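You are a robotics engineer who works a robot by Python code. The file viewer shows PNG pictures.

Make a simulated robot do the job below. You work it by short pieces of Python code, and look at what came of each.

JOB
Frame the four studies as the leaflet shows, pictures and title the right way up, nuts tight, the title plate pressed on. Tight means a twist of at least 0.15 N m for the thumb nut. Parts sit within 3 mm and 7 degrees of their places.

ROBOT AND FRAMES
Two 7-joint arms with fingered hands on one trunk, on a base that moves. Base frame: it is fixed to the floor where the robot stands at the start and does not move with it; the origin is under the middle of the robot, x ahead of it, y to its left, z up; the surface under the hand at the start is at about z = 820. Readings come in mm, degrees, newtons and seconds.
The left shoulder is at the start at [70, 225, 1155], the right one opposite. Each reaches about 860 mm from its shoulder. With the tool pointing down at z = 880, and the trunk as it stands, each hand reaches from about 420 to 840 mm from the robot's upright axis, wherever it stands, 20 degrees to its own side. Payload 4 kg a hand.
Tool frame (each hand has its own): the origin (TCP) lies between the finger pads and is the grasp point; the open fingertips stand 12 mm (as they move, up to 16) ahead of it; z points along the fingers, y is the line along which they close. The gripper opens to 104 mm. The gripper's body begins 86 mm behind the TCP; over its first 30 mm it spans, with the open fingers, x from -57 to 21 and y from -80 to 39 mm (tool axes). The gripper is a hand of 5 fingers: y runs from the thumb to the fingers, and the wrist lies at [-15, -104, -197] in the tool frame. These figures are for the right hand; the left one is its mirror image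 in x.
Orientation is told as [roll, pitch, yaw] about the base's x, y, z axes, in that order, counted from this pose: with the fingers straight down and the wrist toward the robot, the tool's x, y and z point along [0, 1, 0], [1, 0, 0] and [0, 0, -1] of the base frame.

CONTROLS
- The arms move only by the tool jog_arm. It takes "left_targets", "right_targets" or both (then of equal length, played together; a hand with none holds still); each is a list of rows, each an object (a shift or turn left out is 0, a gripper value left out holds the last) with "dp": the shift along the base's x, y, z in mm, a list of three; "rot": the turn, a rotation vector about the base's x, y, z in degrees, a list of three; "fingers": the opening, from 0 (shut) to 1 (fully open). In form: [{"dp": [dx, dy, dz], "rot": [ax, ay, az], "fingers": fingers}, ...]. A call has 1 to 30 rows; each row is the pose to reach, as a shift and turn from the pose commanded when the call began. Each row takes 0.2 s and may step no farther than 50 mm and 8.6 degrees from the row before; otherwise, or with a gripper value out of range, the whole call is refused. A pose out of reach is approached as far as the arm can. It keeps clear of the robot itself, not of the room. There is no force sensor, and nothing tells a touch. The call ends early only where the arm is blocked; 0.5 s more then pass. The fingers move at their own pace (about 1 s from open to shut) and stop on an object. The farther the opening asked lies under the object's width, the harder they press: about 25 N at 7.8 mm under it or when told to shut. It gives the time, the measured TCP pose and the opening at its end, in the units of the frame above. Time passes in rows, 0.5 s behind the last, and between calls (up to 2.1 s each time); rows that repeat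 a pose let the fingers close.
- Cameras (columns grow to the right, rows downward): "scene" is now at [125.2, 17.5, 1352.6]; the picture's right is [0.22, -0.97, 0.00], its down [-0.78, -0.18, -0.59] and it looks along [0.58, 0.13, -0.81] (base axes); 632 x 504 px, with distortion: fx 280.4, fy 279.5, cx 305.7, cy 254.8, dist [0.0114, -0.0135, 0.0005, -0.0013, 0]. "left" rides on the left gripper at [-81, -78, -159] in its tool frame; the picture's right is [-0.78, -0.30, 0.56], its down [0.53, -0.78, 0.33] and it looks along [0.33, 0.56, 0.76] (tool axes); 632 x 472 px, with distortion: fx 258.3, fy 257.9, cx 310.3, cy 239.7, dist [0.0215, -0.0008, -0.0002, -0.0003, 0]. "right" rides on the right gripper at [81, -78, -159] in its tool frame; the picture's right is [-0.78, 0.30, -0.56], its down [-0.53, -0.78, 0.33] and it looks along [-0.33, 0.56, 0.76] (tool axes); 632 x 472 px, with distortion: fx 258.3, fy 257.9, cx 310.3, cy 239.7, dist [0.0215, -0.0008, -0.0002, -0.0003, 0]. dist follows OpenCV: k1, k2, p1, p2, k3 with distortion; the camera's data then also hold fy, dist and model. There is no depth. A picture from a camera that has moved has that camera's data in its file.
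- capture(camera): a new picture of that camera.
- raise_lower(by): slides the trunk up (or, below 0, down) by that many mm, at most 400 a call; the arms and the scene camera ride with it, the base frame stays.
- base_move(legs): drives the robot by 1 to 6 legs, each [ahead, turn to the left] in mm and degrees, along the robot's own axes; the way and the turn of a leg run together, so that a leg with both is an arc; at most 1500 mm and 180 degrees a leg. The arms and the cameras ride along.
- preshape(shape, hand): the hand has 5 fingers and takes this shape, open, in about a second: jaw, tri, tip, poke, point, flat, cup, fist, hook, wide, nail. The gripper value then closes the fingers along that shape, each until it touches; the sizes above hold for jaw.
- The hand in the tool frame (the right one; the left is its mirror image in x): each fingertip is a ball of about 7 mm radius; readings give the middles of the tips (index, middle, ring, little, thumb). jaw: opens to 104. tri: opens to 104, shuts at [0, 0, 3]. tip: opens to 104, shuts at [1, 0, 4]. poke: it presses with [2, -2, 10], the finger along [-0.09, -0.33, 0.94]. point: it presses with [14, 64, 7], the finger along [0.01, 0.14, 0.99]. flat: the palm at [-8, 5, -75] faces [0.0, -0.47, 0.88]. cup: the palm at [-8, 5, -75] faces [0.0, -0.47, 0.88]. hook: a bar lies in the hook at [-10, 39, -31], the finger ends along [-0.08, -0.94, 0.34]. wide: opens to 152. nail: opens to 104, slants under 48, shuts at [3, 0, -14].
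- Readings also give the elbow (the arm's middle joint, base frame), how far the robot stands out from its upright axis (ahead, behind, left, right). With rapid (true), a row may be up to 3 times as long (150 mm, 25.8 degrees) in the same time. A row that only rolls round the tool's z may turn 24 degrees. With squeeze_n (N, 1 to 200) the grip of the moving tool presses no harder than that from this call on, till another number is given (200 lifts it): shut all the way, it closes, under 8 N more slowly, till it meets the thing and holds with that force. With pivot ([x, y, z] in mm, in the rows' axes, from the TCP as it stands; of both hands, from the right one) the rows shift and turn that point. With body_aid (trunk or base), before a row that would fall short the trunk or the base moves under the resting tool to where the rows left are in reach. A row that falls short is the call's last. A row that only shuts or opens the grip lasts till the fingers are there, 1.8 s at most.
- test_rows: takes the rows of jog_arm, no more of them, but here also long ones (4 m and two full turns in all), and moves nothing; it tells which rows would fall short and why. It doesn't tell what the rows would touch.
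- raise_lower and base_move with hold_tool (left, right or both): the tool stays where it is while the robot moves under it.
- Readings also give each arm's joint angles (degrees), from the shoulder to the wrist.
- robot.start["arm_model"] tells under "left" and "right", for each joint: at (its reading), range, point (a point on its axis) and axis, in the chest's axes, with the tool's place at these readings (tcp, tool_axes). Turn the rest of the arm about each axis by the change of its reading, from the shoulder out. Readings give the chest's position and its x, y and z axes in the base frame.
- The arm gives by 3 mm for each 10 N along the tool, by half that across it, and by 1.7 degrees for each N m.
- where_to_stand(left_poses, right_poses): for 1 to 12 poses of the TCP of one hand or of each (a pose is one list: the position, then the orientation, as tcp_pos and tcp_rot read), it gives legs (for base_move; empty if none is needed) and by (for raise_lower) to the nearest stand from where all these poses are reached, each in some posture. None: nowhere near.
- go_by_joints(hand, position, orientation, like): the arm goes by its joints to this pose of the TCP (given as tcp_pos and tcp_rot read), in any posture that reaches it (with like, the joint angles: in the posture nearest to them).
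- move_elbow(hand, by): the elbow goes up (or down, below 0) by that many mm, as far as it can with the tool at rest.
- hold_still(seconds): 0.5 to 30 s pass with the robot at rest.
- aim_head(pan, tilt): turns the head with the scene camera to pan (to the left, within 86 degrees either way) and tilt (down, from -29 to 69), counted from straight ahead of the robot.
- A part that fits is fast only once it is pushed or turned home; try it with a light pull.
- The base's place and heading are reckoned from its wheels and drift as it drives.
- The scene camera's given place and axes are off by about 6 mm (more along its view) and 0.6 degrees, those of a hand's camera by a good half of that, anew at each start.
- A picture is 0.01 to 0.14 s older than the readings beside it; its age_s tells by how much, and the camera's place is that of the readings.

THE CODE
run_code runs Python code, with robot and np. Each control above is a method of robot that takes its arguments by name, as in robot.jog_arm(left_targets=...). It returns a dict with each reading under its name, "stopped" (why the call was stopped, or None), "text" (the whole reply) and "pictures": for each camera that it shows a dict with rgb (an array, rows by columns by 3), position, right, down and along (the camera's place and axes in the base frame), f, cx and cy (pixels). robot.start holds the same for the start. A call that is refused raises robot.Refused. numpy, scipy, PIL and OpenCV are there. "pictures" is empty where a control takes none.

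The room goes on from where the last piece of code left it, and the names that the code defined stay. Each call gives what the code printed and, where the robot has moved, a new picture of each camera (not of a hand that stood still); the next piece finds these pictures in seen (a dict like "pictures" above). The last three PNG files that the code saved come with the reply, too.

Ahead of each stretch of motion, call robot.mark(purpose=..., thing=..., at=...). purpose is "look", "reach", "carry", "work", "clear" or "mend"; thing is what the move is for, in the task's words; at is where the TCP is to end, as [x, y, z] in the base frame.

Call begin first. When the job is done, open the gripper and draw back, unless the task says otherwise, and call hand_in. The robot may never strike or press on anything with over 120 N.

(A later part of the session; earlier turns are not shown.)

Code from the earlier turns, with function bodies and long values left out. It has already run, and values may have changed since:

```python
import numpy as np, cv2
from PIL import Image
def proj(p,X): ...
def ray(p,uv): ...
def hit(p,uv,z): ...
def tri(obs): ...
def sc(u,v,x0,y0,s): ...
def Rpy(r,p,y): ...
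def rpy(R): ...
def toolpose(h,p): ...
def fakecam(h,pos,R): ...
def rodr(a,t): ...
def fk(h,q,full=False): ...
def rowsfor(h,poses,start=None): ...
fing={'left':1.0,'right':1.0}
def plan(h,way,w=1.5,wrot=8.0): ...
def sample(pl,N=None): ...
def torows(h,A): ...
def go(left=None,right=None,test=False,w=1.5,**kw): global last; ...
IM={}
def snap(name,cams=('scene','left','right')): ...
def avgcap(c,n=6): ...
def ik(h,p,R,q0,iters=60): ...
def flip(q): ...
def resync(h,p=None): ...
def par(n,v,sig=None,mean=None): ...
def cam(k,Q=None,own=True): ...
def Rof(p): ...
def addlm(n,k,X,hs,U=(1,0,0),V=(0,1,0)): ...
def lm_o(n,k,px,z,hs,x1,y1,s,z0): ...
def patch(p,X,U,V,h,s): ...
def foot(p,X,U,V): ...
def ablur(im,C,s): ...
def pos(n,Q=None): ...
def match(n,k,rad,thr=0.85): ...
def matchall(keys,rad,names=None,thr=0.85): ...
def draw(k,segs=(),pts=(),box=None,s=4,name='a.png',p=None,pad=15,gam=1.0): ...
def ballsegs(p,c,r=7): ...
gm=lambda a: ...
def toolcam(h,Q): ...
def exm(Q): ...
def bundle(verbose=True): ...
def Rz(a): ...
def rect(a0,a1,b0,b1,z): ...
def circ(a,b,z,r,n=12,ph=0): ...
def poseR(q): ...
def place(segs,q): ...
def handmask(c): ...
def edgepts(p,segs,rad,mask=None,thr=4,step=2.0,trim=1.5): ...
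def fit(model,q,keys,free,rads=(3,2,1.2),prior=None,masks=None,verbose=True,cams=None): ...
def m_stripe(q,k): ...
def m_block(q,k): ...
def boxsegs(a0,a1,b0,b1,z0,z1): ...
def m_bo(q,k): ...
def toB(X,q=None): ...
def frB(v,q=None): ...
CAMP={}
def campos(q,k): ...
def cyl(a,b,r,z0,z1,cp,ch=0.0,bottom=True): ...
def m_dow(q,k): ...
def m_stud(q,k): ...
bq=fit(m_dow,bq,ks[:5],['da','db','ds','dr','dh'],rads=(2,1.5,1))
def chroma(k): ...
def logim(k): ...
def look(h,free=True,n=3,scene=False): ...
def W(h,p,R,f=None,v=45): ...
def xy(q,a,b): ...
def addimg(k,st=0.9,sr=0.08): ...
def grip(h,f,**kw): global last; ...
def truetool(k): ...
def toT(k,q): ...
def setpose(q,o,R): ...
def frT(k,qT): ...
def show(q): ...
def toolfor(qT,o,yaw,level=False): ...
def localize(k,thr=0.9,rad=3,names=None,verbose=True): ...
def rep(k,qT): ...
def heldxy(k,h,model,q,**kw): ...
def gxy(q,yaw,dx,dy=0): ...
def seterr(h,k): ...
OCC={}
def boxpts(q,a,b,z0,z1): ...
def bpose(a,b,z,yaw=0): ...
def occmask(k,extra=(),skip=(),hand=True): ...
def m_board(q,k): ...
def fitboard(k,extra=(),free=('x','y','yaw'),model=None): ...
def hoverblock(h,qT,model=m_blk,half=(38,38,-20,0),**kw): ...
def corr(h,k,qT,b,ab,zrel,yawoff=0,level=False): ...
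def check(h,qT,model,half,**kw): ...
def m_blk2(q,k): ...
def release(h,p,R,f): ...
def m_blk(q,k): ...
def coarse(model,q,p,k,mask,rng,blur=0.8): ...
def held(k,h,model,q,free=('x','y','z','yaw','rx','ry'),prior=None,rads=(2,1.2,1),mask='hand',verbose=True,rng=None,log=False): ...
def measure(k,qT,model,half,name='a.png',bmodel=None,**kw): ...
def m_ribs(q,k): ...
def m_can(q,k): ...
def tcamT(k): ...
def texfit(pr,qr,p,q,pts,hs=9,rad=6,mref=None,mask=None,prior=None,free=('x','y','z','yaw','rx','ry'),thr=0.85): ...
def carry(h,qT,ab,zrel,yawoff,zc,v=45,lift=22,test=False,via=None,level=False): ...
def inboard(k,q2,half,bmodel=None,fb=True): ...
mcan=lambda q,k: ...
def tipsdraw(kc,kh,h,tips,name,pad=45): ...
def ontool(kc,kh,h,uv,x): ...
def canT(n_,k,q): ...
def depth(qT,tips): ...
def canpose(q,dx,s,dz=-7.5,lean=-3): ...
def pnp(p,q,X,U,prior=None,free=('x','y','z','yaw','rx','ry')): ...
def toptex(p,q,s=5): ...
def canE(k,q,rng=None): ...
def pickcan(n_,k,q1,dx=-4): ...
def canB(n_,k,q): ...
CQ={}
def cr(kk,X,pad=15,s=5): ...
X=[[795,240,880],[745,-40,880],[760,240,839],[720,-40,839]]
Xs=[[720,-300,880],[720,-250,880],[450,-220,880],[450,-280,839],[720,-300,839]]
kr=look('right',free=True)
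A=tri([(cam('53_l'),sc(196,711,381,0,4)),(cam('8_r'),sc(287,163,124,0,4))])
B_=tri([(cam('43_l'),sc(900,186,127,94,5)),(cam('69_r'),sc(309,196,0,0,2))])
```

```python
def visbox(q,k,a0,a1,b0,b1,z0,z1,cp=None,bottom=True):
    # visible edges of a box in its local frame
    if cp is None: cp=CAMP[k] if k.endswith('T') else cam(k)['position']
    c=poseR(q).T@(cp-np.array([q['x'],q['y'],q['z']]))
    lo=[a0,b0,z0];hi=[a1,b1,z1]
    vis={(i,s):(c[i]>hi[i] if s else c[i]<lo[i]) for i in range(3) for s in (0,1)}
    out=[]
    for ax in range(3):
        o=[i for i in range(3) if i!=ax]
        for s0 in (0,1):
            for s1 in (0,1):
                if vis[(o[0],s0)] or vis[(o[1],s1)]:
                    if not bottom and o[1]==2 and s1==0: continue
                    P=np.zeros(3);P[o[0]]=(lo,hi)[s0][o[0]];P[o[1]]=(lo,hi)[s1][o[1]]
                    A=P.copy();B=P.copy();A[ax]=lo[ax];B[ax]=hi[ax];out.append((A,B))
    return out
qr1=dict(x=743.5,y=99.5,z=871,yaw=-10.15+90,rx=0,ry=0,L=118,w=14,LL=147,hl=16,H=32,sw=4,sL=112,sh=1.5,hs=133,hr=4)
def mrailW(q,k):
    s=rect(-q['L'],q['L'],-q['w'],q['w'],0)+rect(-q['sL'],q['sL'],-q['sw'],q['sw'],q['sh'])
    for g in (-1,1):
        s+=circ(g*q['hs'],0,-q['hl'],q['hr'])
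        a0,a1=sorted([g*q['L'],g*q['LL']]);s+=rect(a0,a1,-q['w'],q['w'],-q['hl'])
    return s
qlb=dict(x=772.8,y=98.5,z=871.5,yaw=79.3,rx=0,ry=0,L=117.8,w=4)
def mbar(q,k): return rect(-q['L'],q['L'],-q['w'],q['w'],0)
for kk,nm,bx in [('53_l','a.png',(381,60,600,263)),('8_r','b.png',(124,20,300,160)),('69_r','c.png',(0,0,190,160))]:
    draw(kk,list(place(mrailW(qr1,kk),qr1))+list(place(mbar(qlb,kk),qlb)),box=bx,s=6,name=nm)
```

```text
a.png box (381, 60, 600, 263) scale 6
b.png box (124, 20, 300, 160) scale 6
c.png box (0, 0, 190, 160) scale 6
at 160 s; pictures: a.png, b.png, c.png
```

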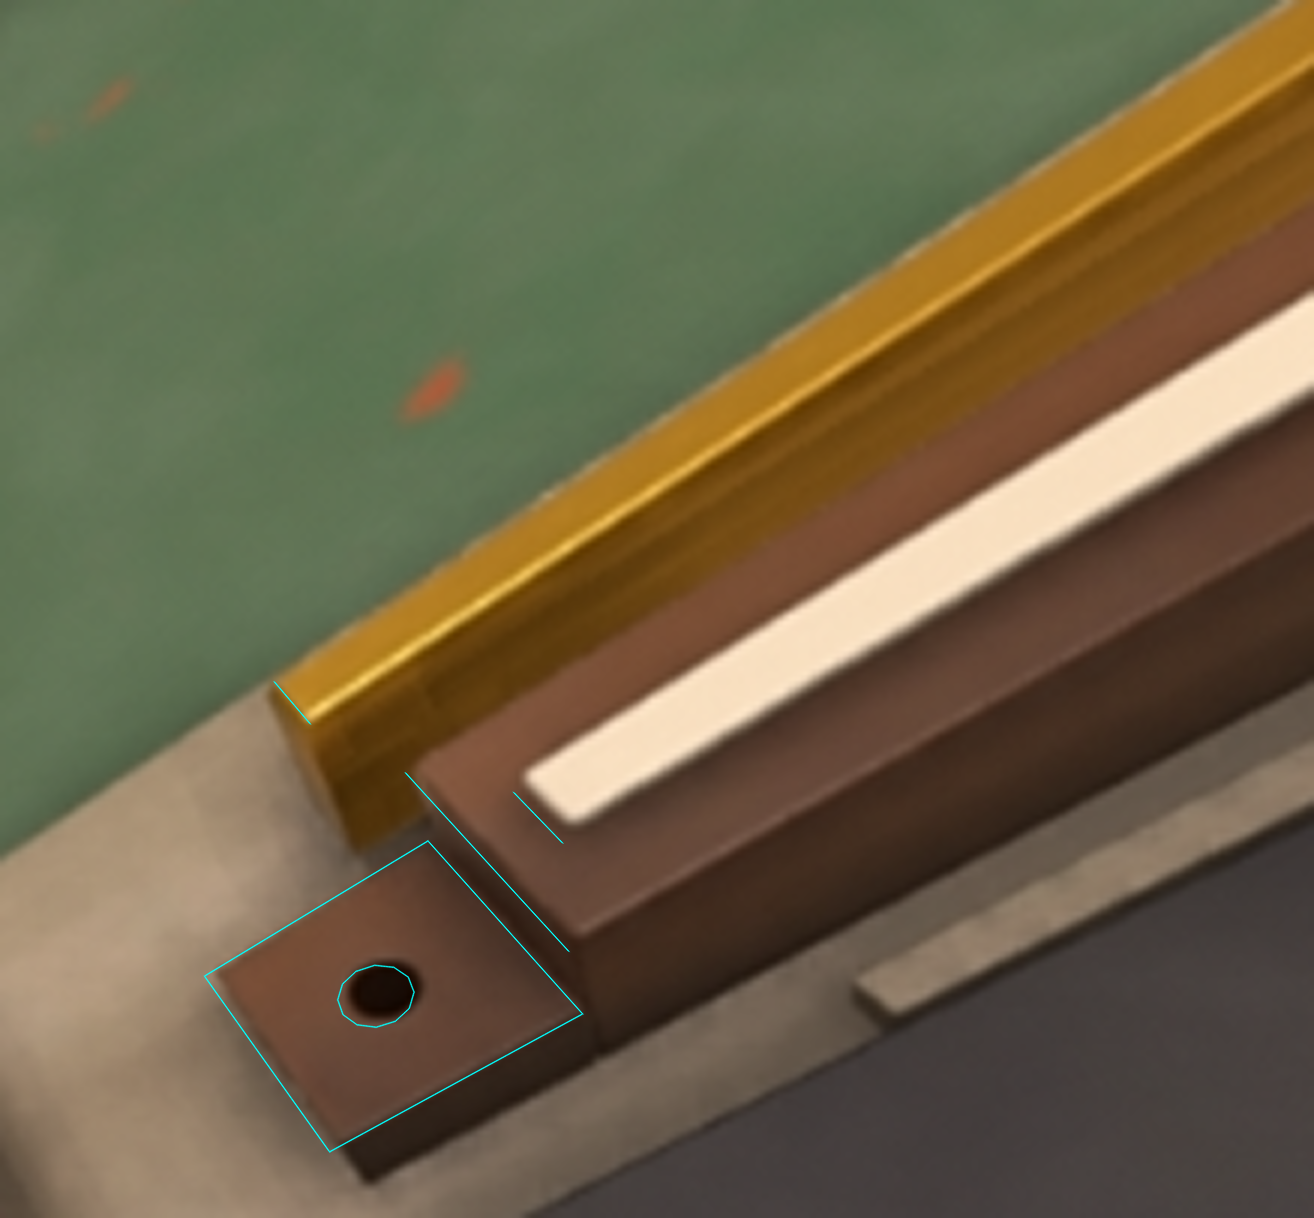

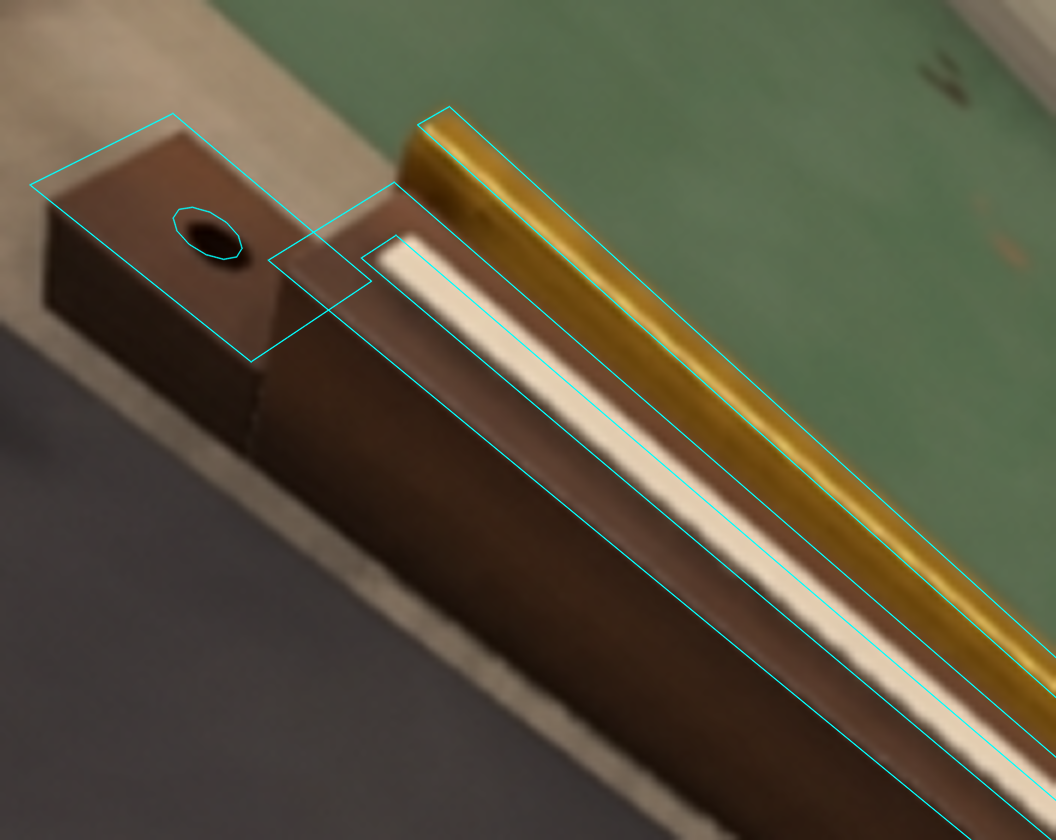

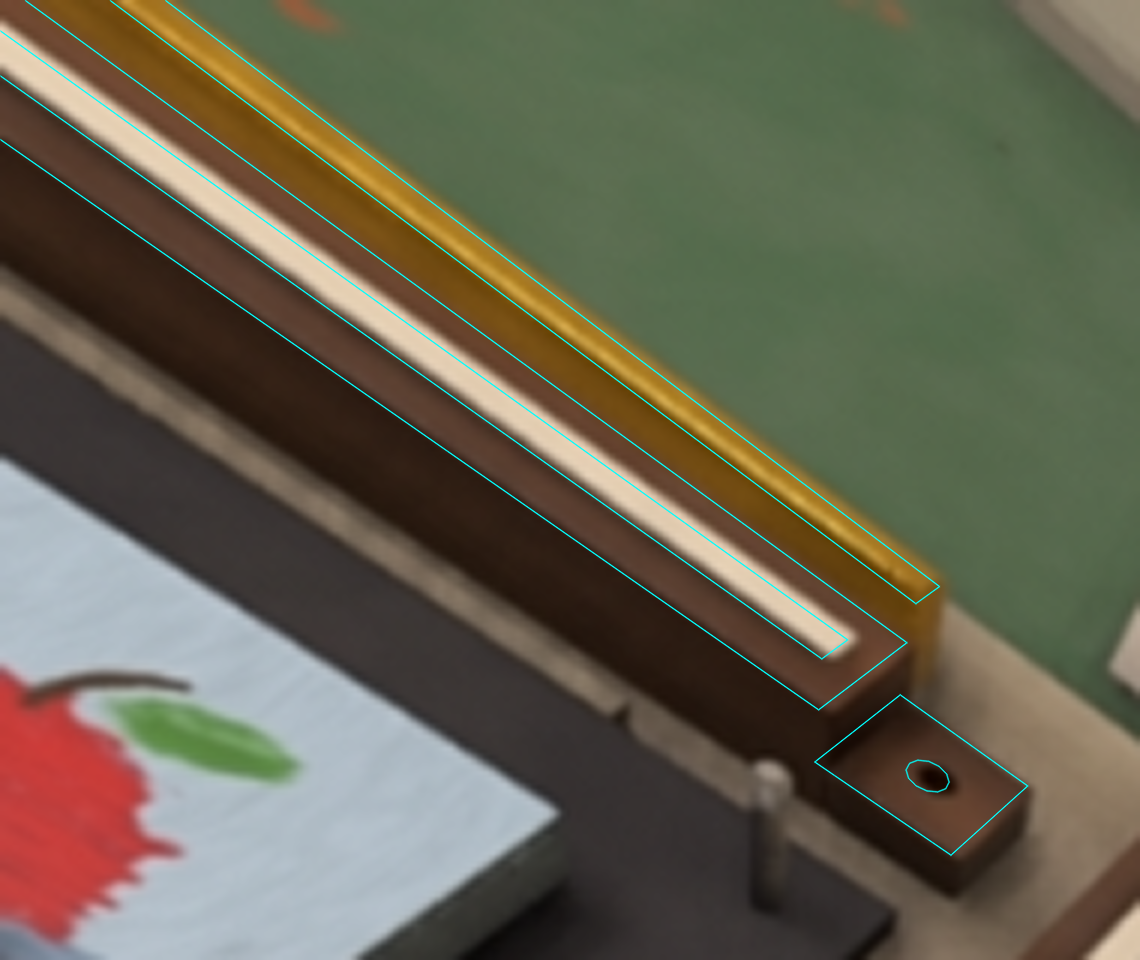

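```python
def subd(segs,m=40):
    out=[]
    for A,B in segs:
        n=int(np.ceil(np.linalg.norm(B-A)/m))
        out+=[(A+(B-A)*i/n,A+(B-A)*(i+1)/n) for i in range(max(n,1))] if n else []
    return out
def camloc(q,k):
    cp=CAMP[k] if k.endswith('T') else cam(k)['position']
    return poseR(q).T@(cp-np.array([q['x'],q['y'],q['z']]))
def mrailW(q,k):
    c=camloc(q,k);w=q['w']
    s=rect(-q['L'],q['L'],-w,w,0)+rect(-q['sL'],q['sL'],-q['sw'],q['sw'],q['sh'])
    for g in (-1,1):
        hidden=(g*c[0]<q['L'])
        s+=[(np.array([g*q['LL'],-w,-q['hl']]),np.array([g*q['LL'],w,-q['hl']]))]
        a0=q['L']+(min(28,(q['L']-g*c[0])*q['hl']/c[2]+1) if hidden else 0)
        if a0<q['hs']-q['hr']: s+=circ(g*q['hs'],0,-q['hl'],q['hr'])
        for sg in (-1,1): s+=[(np.array([g*a0,sg*w,-q['hl']]),np.array([g*q['LL'],sg*w,-q['hl']]))]
    return subd(s)
def mbar(q,k): return subd(rect(-q['L'],q['L'],-q['w'],q['w'],0))
ks=['53_l','8_r','69_r','43_l','57_l','68_l','44_l']
ms={kk:handmask(kk[-1]) if False else occmask(kk,skip=tuple(OCC)) for kk in ks}
qr1=fit(mrailW,qr1,ks,('x','y','z','yaw','L','w','LL','hl','sw','sL','sh','hs','hr'),rads=(2,1.5,1),masks=ms)
qlb=fit(mbar,qlb,ks,('x','y','z','yaw','L','w'),rads=(1.5,1,1),masks=ms)
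for kk,nm,bx in [('53_l','a.png',(381,60,600,263)),('8_r','b.png',(124,20,300,160)),('69_r','c.png',(0,0,190,160))]:
    draw(kk,list(place(mrailW(qr1,kk),qr1))+list(place(mbar(qlb,kk),qlb)),box=bx,s=5,name=nm)
```

```text
Traceback (most recent call last):
  File "code91", line 23, in <module>
    qr1=fit(mrailW,qr1,ks,('x','y','z','yaw','L','w','LL','hl','sw','sL','sh','hs','hr'),rads=(2,1.5,1),masks=ms)
  File "code22", line 58, in fit
    so=least_squares(res,[q[a] for a in free],diff_step=None,x_scale=1.0);q.update(zip(free,map(float,so.x)))
  File "code22", line 53, in res
    sg=np.array(place(model(qq,k),qq));i=e[:,0].astype(int);X=sg[i,0]+e[:,1:2]*(sg[i,1]-sg[i,0])
                                                              ~~^^^^^
IndexError: index 34 is out of bounds for axis 0 with size 34
at 160 s; pictures: none, as the robot has not moved
```

```python
def subd(segs):
    out=[]
    for A,B in segs:
        L=np.linalg.norm(B-A);n=8 if L>180 else 4 if L>60 else 1
        out+=[(A+(B-A)*i/n,A+(B-A)*(i+1)/n) for i in range(n)]
    return out
FAR=(np.array([0,0,1e4]),np.array([0,1,1e4]))
def mrailW(q,k):
    c=camloc(q,k);w=q['w']
    s=rect(-q['L'],q['L'],-w,w,0)+rect(-q['sL'],q['sL'],-q['sw'],q['sw'],q['sh'])
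    for g in (-1,1):
        s+=[(np.array([g*q['LL'],-w,-q['hl']]),np.array([g*q['LL'],w,-q['hl']]))]
        a0=q['L']+np.clip((q['L']-g*c[0])*q['hl']/c[2]+1,0,27)
        if np.clip((118-g*round(c[0]/40)*40)*16/(round(c[2]/40)*40),0,27)<10: s+=circ(g*q['hs'],0,-q['hl'],q['hr'])
        else: s+=[FAR]*12
        for sg in (-1,1): s+=[(np.array([g*a0,sg*w,-q['hl']]),np.array([g*q['LL'],sg*w,-q['hl']]))]
    return subd(s)
qr1=fit(mrailW,qr1,ks,('x','y','z','yaw','L','w','LL','hl','sw','sL','sh','hs','hr'),rads=(2,1.5,1),masks=ms)
qlb=fit(mbar,qlb,ks,('x','y','z','yaw','L','w'),rads=(1.5,1,1),masks=ms)
for kk,nm,bx in [('53_l','a.png',(381,60,600,263)),('8_r','b.png',(124,20,300,160)),('69_r','c.png',(0,0,190,160))]:
    draw(kk,list(place(mrailW(qr1,kk),qr1))+list(place(mbar(qlb,kk),qlb)),box=bx,s=5,name=nm)
```

```text
{'x': (744.43, 0.03), 'y': (97.88, 0.03), 'z': (870.55, 0.04), 'yaw': (80.05, 0.01), 'L': (118.24, 0.05), 'w': (14.0, 0.02), 'LL': (147.12, 0.06), 'hl': (16.97, 0.04), 'sw': (4.09, 0.01), 'sL': (112.14, 0.09), 'sh': (2.84, 0.02), 'hs': (133.2, 0.07), 'hr': (3.76, 0.06)} {'53_l': (449, 0.18), '8_r': (439, 0.16), '69_r': (352, 0.17), '43_l': (188, 0.24), '57_l': (390, 0.16), '68_l': (319, 0.21), '44_l': (495, 0.11)}
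{'x': (773.46, 0.08), 'y': (97.89, 0.2), 'z': (871.53, 0.06), 'yaw': (80.12, 0.02), 'L': (118.29, 0.2), 'w': (4.31, 0.02)} {'53_l': (154, 0.1), '8_r': (204, 0.22), '69_r': (142, 0.1), '43_l': (79, 0.13), '57_l': (178, 0.16), '68_l': (142, 0.16), '44_l': (178, 0.08)}
a.png box (381, 60, 600, 263) scale 5
b.png box (124, 20, 300, 160) scale 5
c.png box (0, 0, 190, 160) scale 5
at 160 s; pictures: a.png, b.png, c.png
```

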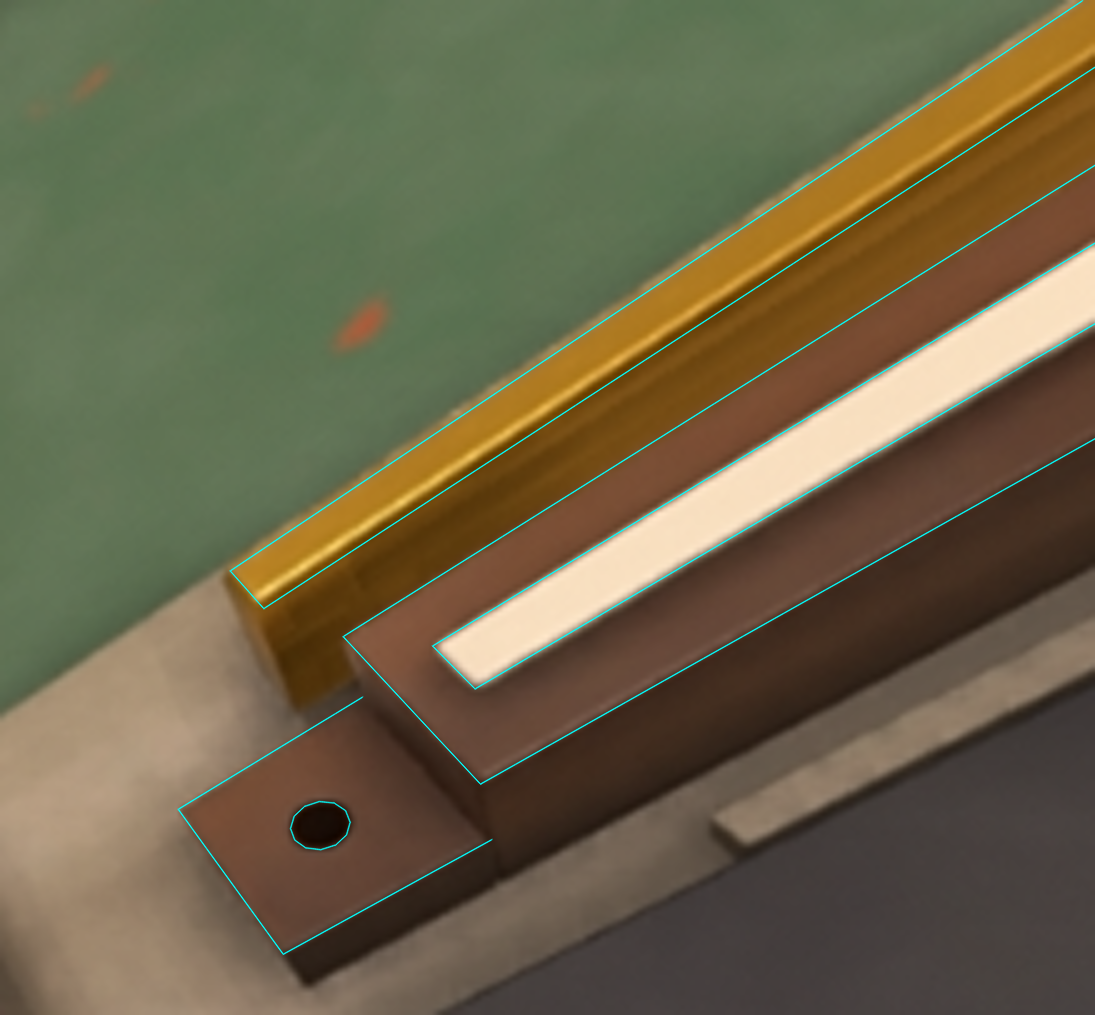

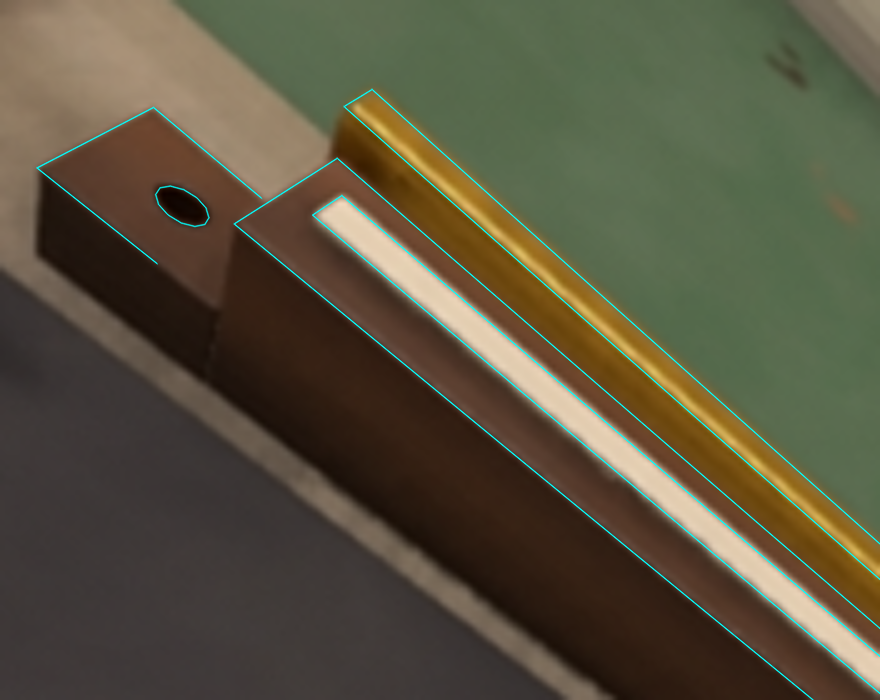

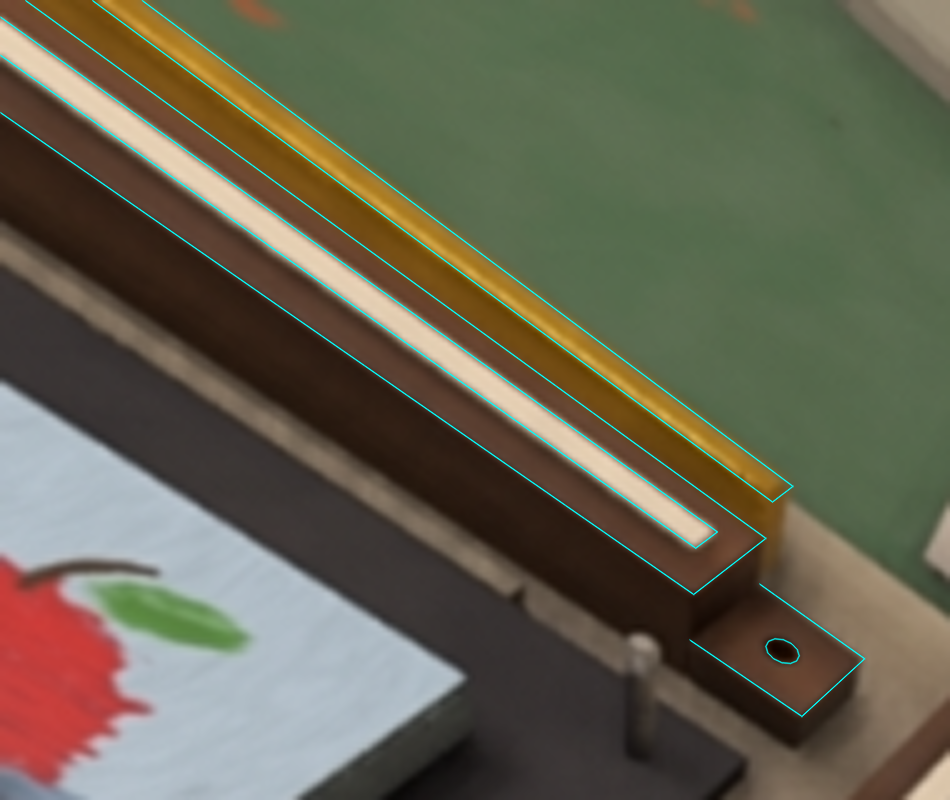

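```python
qr2=dict(qr1,x=612.7,y=-66.5,yaw=-10.1)
ks2=['69_r','12_r','4_r','6_r','7_r','1_r','3_r']
ms2={kk:occmask(kk,skip=tuple(OCC)) for kk in ks2}
qr2=fit(mrailW,qr2,ks2,('x','y','z','yaw'),rads=(3,2,1),masks=ms2)
def mrailG(q,k):
    w=q['w']
    s=rect(-q['LL'],q['LL'],-w,w,0)+rect(-q['sL'],q['sL'],-q['sw'],q['sw'],q['sh'])
    for g in (-1,1): s+=circ(g*q['hs'],0,0,q['hr'])
    return subd(s)
qg1=dict(qr1,x=603.6,y=-118.2,yaw=-10.1)
qg1=fit(mrailG,qg1,ks2,('x','y','z','yaw','LL','w','sL','sw','sh','hs','hr'),rads=(3,2,1),masks=ms2)
print(pos('h5'),pos('h6'),pos('h1'),pos('h2'),pos('h3'),pos('h4'))
for kk,nm in [('1_r','a.png'),('12_r','b.png')]:
    Image.fromarray(IM[kk]['rgb'].astype(np.uint8)).resize((1264,944),Image.BICUBIC).save(nm)
draw('69_r',list(place(mrailW(qr2,'69_r'),qr2))+list(place(mrailG(qg1,kk),qg1)),s=4,name='c.png')
```

```text
{'x': (615.63, 0.07), 'y': (-67.83, 0.01), 'z': (867.02, 0.09), 'yaw': (-9.92, 0.01)} {'69_r': (397, 0.1), '12_r': (393, 0.1), '4_r': (556, 0.32), '6_r': (554, 0.27), '7_r': (524, 0.32), '1_r': (32, 0.24), '3_r': (29, 0.24)}
{'x': (603.96, 0.04), 'y': (-119.05, 0.01), 'z': (871.31, 0.04), 'yaw': (-9.89, 0.01), 'LL': (147.02, 0.04), 'w': (13.61, 0.01), 'sL': (112.23, 0.1), 'sw': (3.7, 0.01), 'sh': (2.39, 0.05), 'hs': (133.23, 0.06), 'hr': (3.76, 0.04)} {'69_r': (410, 0.23), '12_r': (409, 0.24), '4_r': (512, 0.25), '6_r': (483, 0.17), '7_r': (508, 0.11), '1_r': (193, 0.12), '3_r': (184, 0.11)}
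[482.31930728 -44.29609345 853.98119958] [472.86895757 -95.61751988 871.07169875] [767.38979795 229.45864367 854.08824978] [721.45744198 -32.77586086 853.90307352] [744.7140549  -90.78026112 854.20725614] [ 735.47164624 -141.71597885  871.14345658]
c.png box [2, 116, 266, 370] scale 4
at 160 s; pictures: a.png, b.png, c.png
```

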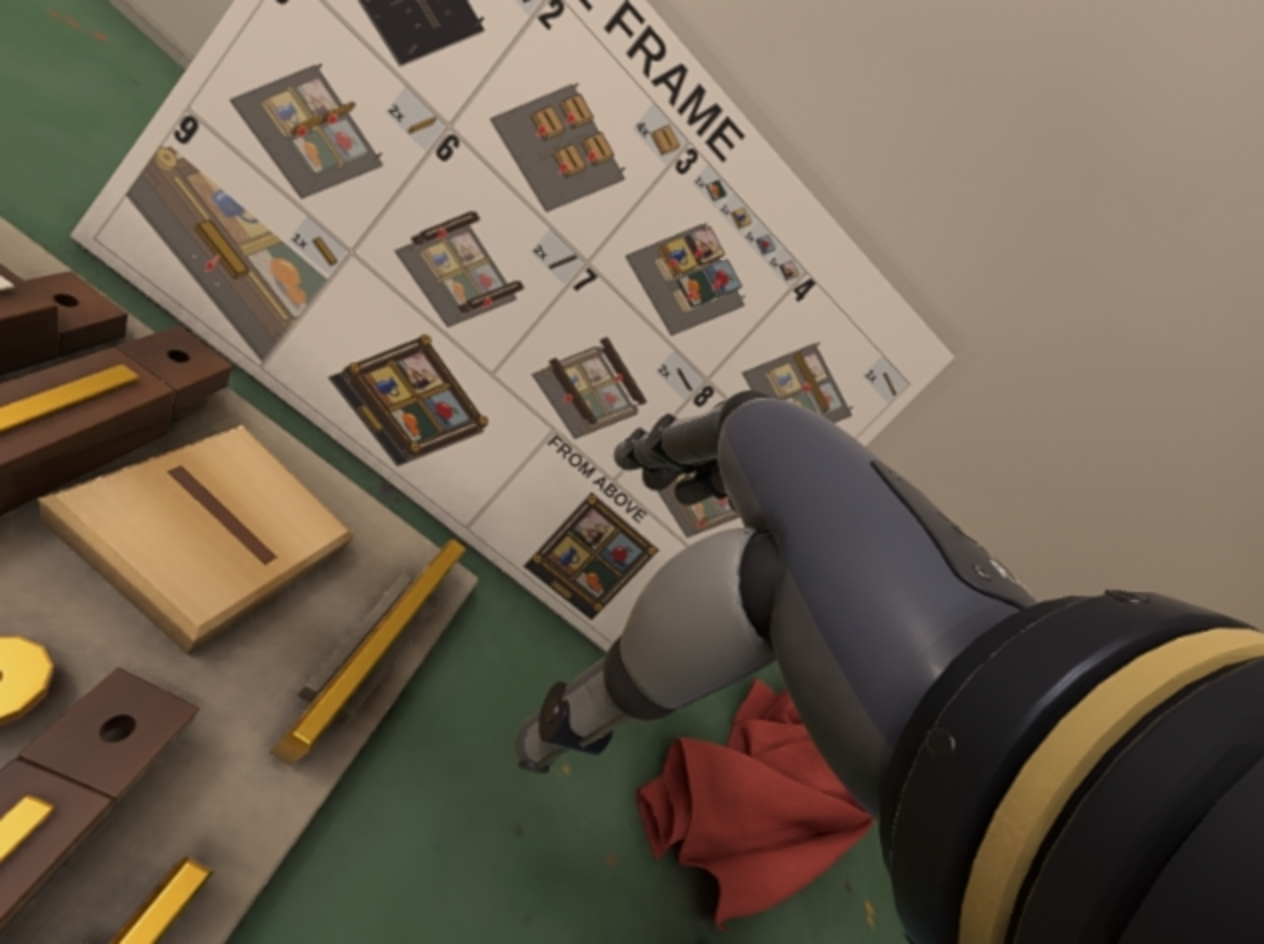

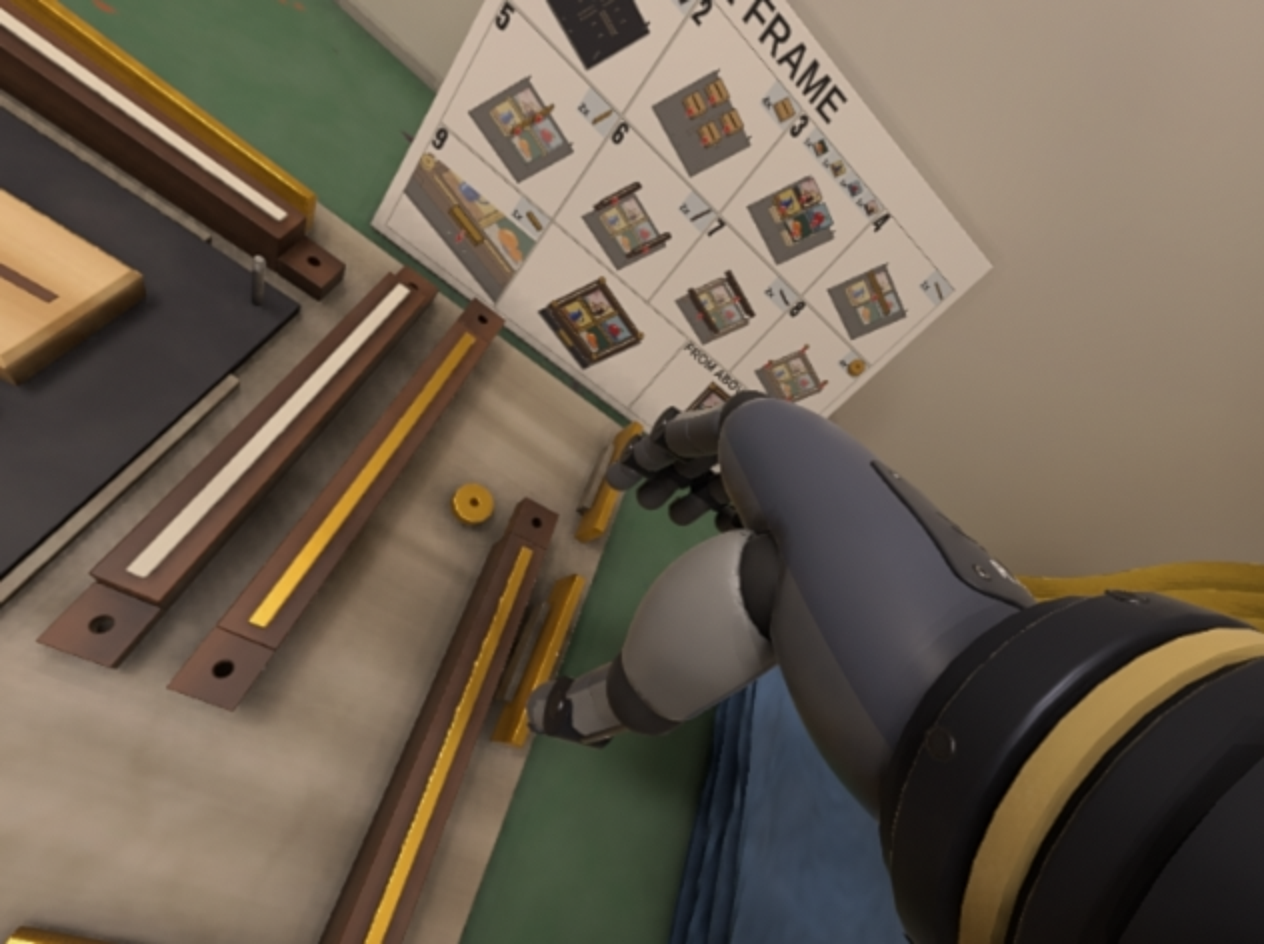

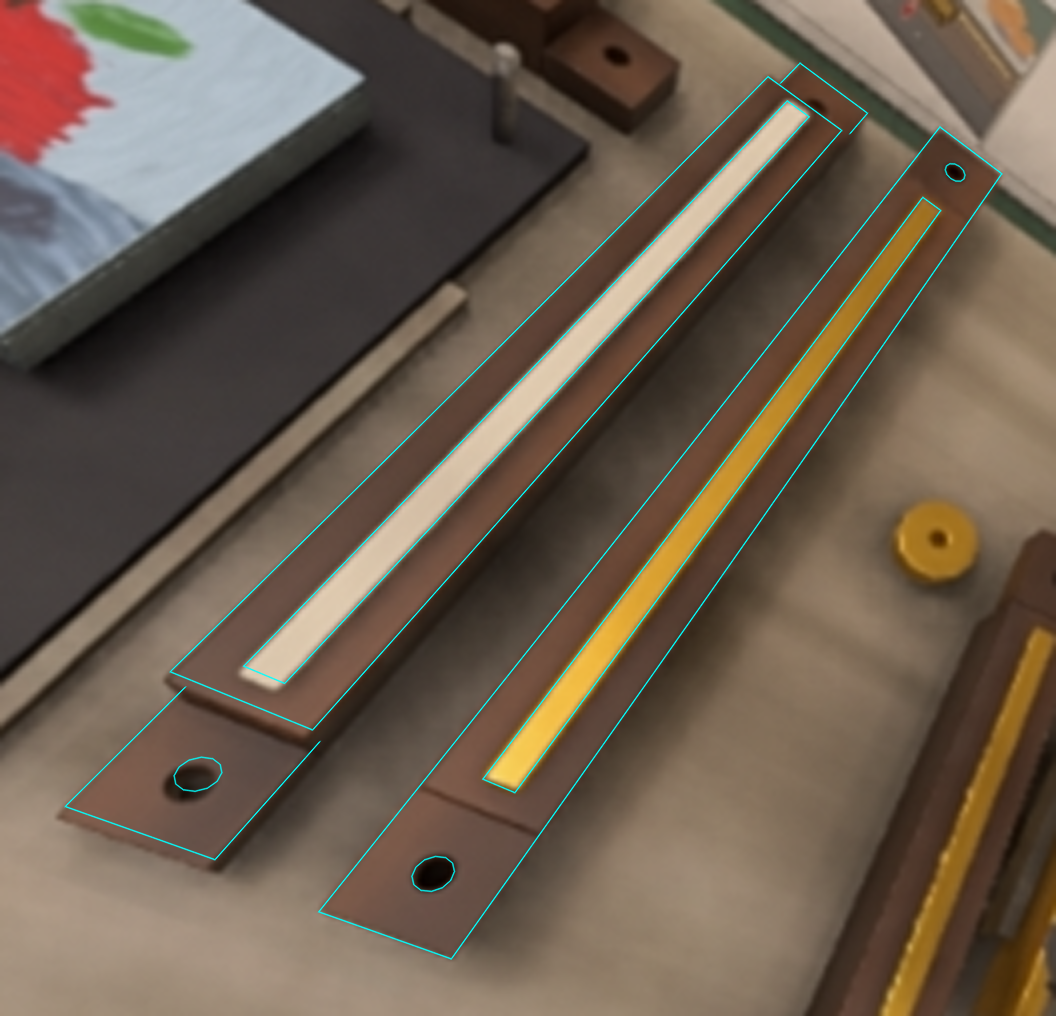

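```python
qr2=dict(qr1,x=613.5,y=-67.55,z=870.9,yaw=-10.05)
qr2=fit(mrailW,qr2,ks2,('x','y','yaw'),rads=(2,1),masks=ms2)
H=tri([(cam('1_r'),sc(117,728,0,0,2)),(cam('69_r'),sc(535,521,0,0,2))]);print(H)
print(tri([(cam('1_r'),sc(455,546,0,0,2)),(cam('69_r'),sc(637,425,0,0,2))]),tri([(cam('1_r'),sc(299,737,0,0,2)),(cam('69_r'),sc(600,530,0,0,2))]),tri([(cam('1_r'),sc(199,866,0,0,2)),(cam('69_r'),sc(577,577,0,0,2))]),hit(cam('69_r'),sc(515,742,0,0,2),871.3))
cr('68_s',[[720,-300,880],[300,-150,839],[300,-250,839],[720,-150,880]],s=5).save('a.png')
cr('0_r',[[720,-300,880],[300,-150,839],[300,-250,839],[720,-150,880]],s=4).save('b.png')
```

```text
{'x': (613.15, 0.03), 'y': (-68.12, 0.01), 'yaw': (-9.92, 0.01)} {'69_r': (451, 0.24), '12_r': (446, 0.23), '4_r': (524, 0.19), '6_r': (475, 0.09), '7_r': (546, 0.25), '1_r': (58, 0.45), '3_r': (51, 0.51)}
(array([ 598.50980906, -224.03764262,  871.0395685 ]), [0.25, 0.1])
(array([ 719.54217617, -292.25272807,  868.85140434]), [0.36, 0.22]) (array([ 610.90664843, -272.92954973,  874.46040476]), [1.56, 0.69]) (array([ 573.43887124, -267.48939458,  864.95835003]), [0.16, 0.06]) [ 465.3444422  -246.91289201  871.3       ]
68_s box 377 249 476 482 s 5
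0_r box 215 236 386 472 s 4
at 160 s; pictures: a.png, b.png
```

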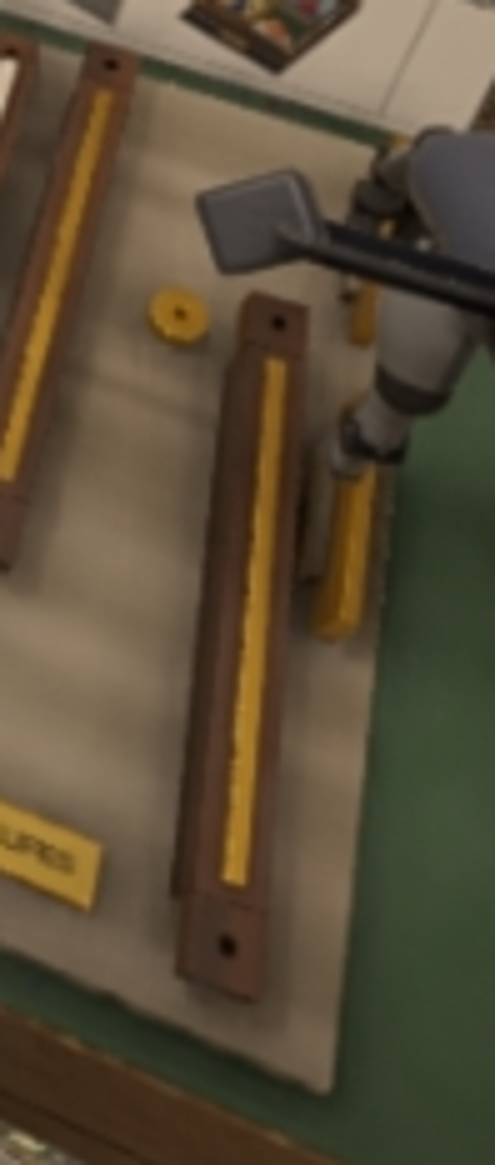

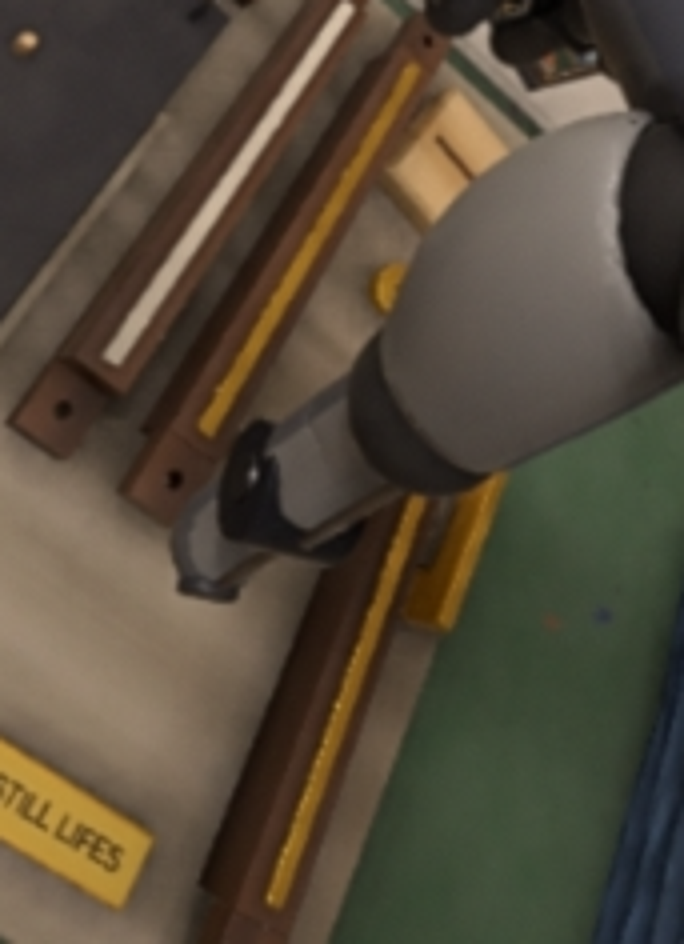

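```python
localize('68_s')
qg2=dict(qg1,x=598.5-133.2*np.cos(np.radians(9.9)),y=-224.0+133.2*np.sin(np.radians(9.9)),z=871.2,yaw=-9.9)
ks3=['69_r','12_r','1_r','3_r','0_r']
ms3={kk:occmask(kk,skip=tuple(OCC)) for kk in ks3}
qg2=fit(mrailG,qg2,ks3,('x','y','yaw'),rads=(2,1.5,1),masks=ms3)
qs1=dict(x=664.5,y=-282.3,z=871.3,yaw=-9.9,rx=0,ry=0,L=56.5,w=4.5)
qs2=dict(qs1,x=519,y=-256.6)
qs1=fit(mbar,qs1,['69_r','1_r','3_r','12_r'],('x','y','yaw','L','w'),rads=(2,1.5,1),masks=ms3)
qs2=fit(mbar,qs2,['69_r','1_r','3_r','12_r','0_r'],('x','y','yaw','L','w'),rads=(2,1.5,1),masks=ms3)
def bars3(q,k): return list(place(subd(visbox(q,k,-q['L'],q['L'],-q['w'],q['w'],-32,0)),q))
for kk,nm,bx in [('69_r','a.png',(180,190,350,420)),('1_r','b.png',(0,250,260,472))]:
    draw(kk,list(place(mrailG(qg2,kk),qg2))+bars3(qs1,kk)+bars3(qs2,kk),box=bx,s=5,name=nm)
print(toB([qs2[a] for a in 'xyz']),toB([qg2[a] for a in 'xyz']),toB([qs1[a] for a in 'xyz']),toB([qg1[a] for a in 'xyz']),toB([qr2[a] for a in 'xyz']))
```

```text
68_s loc [ 0.   -0.29 -0.1   0.    0.02 -0.01] [0.52 0.57 0.52] ['n3', 'h1', 'w1', 'sp1', 'h2', 'h4', 'w2', 'w3', 'w4', 'h5', 'h6', 'w5', 'w6', 'ttl', 'lf0', 'lf1', 'lf2', 'lf3', 'lf4', 'lf5', 'lf6', 'lf7', 'lf8', 'lf9'] 0.05
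{'x': (467.05, 0.05), 'y': (-201.48, 0.04), 'yaw': (-9.78, 0.02)} {'69_r': (199, 0.39), '12_r': (212, 0.42), '1_r': (71, 0.56), '3_r': (66, 0.47), '0_r': (97, 0.46)}
{'x': (665.31, 0.21), 'y': (-282.32, 0.05), 'yaw': (-9.88, 0.05), 'L': (56.82, 0.21), 'w': (4.45, 0.03)} {'69_r': (19, 0.42), '1_r': (118, 0.25), '3_r': (115, 0.15), '12_r': (19, 0.33)}
{'x': (519.45, 0.35), 'y': (-257.09, 0.09), 'yaw': (-9.72, 0.09), 'L': (55.94, 0.35), 'w': (4.2, 0.03)} {'69_r': (47, 0.14), '1_r': (54, 0.19), '3_r': (57, 0.29), '12_r': (45, 0.14), '0_r': (29, 0.14)}
a.png box (180, 190, 350, 420) scale 5
b.png box (0, 250, 260, 472) scale 5
[  18.09761751 -394.54891576   24.        ] [ -43.12445215 -348.82410543   23.9       ] [ 166.12318057 -394.19774456   24.        ] [  77.47917978 -243.9826206    24.00614117] [  77.72993824 -192.23175862   23.6       ]
at 160 s; pictures: a.png, b.png
```

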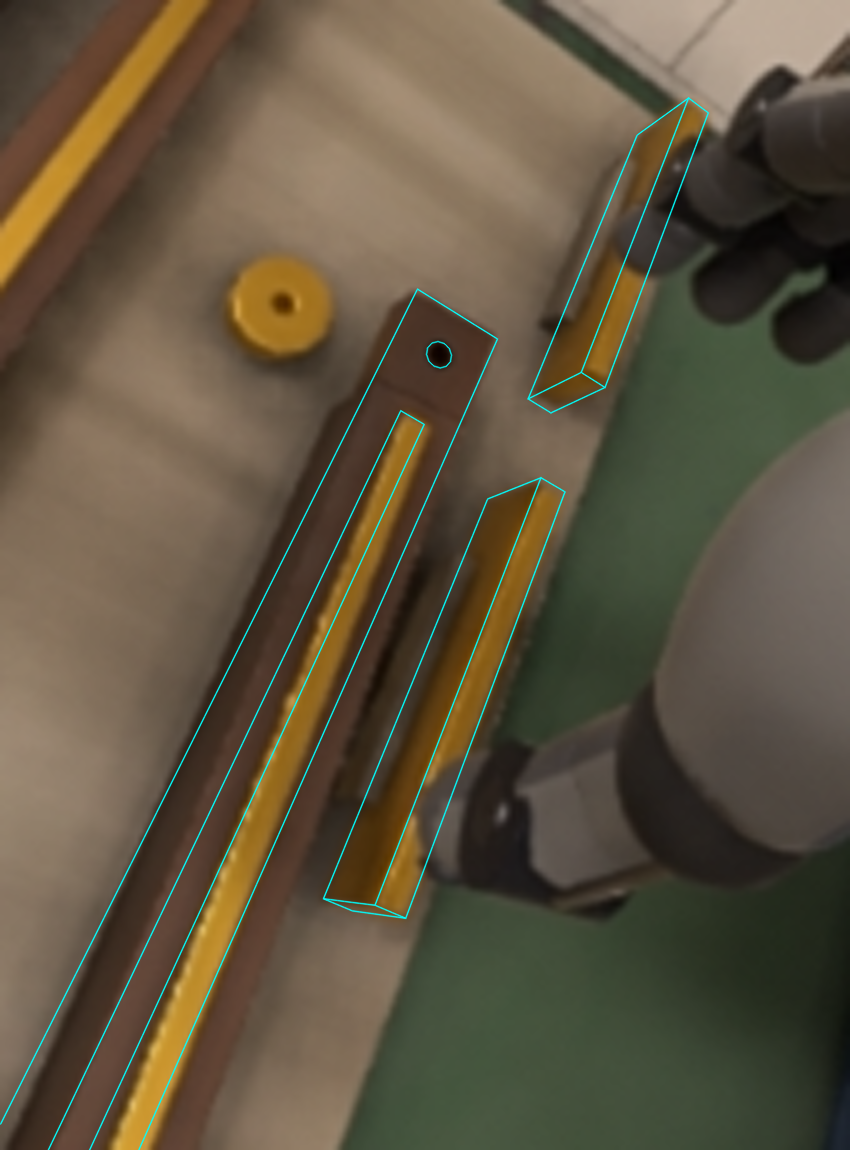

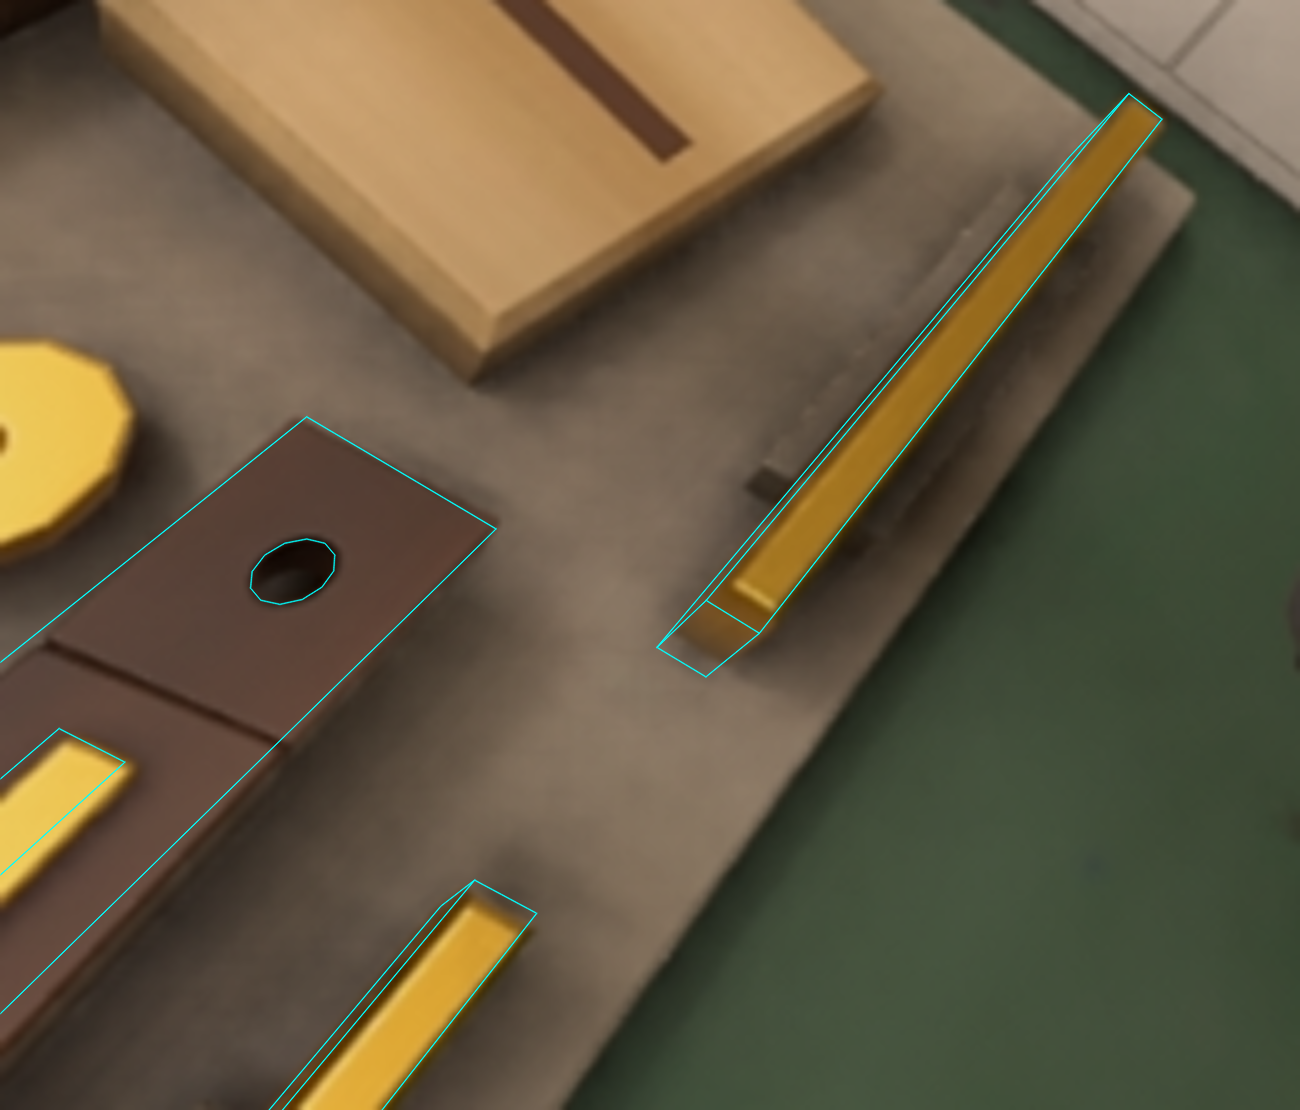

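```python
print(toB([qlb[a] for a in 'xyz']),toB([qr1[a] for a in 'xyz']))
YB=bq['yaw'];a_=Rz(YB)@[1,0,0];b_=Rz(YB)@[0,1,0]
def O(q): return np.array([q['x'],q['y'],q['z']])
pl=O(qlb)+a_*(-9.6+23.5)-2*b_+[0,0,26]
pr=O(qs1)+[0,0,30]
L=[W('left',[690,125,955],-10,0.3),W('left',pl,-9.9,0.3,30)]
Rr=[W('right',[650,-270,965],75,0.35),W('right',pr,80.1,0.3,30)]
if go(left=L,right=Rr,test=True):
    robot.mark(purpose='reach',thing='long gold bar (left hand) and short gold bar (right hand)',at=[float(v) for v in pl])
    last=robot.preshape(shape='jaw',hand='left');fing['left']=1.0
    go(left=L,right=Rr)
    k=look('left');localize(k);kr=look('right');localize(kr)
    for kk,nm in [(k,'a.png'),(kr,'b.png')]: Image.fromarray(IM[kk]['rgb'].astype(np.uint8)).resize((1264,944),Image.BICUBIC).save(nm)
```

```text
[206.95115788  -1.01219766  24.22923139] [178.35291864  -6.04668006  23.2525888 ]
15 rows: every row is in reach
left cmd [786.3  93.6 898. ] [ 0.2 -0.1 -9.9] read [787.3, 94.3, 899.2] [-0.1, -0.2, -10.0] grip 30.2 q [38.2, 10.9, -35.8, 73.1, 16.0, -65.2, 22.1] t 164.6
right cmd [ 663.4 -282.5  901.1] [-0.2 -0.1 80.2] read [662.5, -282.4, 901.4] [-0.1, -0.3, 80.2] grip 30.3 q [59.5, 53.7, -80.0, 75.4, 114.4, -55.9, -75.7] t 164.6
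70_l tool [786.77  93.94 899.01] [ -0.02  -0.11 -10.06] cmd-meas [-0.44 -0.3  -0.98] [ 0.21 -0.04  0.18] tips [[-6.4, 22.3, 4.0], [10.8, 23.2, 4.1], [26.8, 23.5, 0.1], [42.0, 25.0, -12.6], [-0.3, -24.4, 3.1]] w 30.2
70_l loc [ 0.15  0.77 -1.7  -0.04 -0.03 -0.06] [0.26 0.29 0.23] ['w1', 'h2', 'w2', 'lf5'] 0.32
71_r tool [ 661.34 -283.35  900.87] [ 0.03 -0.23 80.07] cmd-meas [2.06 0.89 0.23] [-0.2  -0.22  0.12] tips [[6.3, 22.5, 4.3], [-10.3, 22.9, 3.4], [-26.8, 22.9, 0.3], [-43.2, 24.4, -12.4], [-0.1, -22.5, 2.9]] w 30.3
71_r loc [ 0.99 -1.11  0.28 -0.03 -0.13  0.02] [0.34 0.28 0.32] ['sp1', 'n4', 'h2', 'h3', 'w2', 'w4', 'h5', 'h6', 'w5', 'w6', 'lf2'] 0.38
at 165 s; pictures: scene, right, left, a.png, b.png
```

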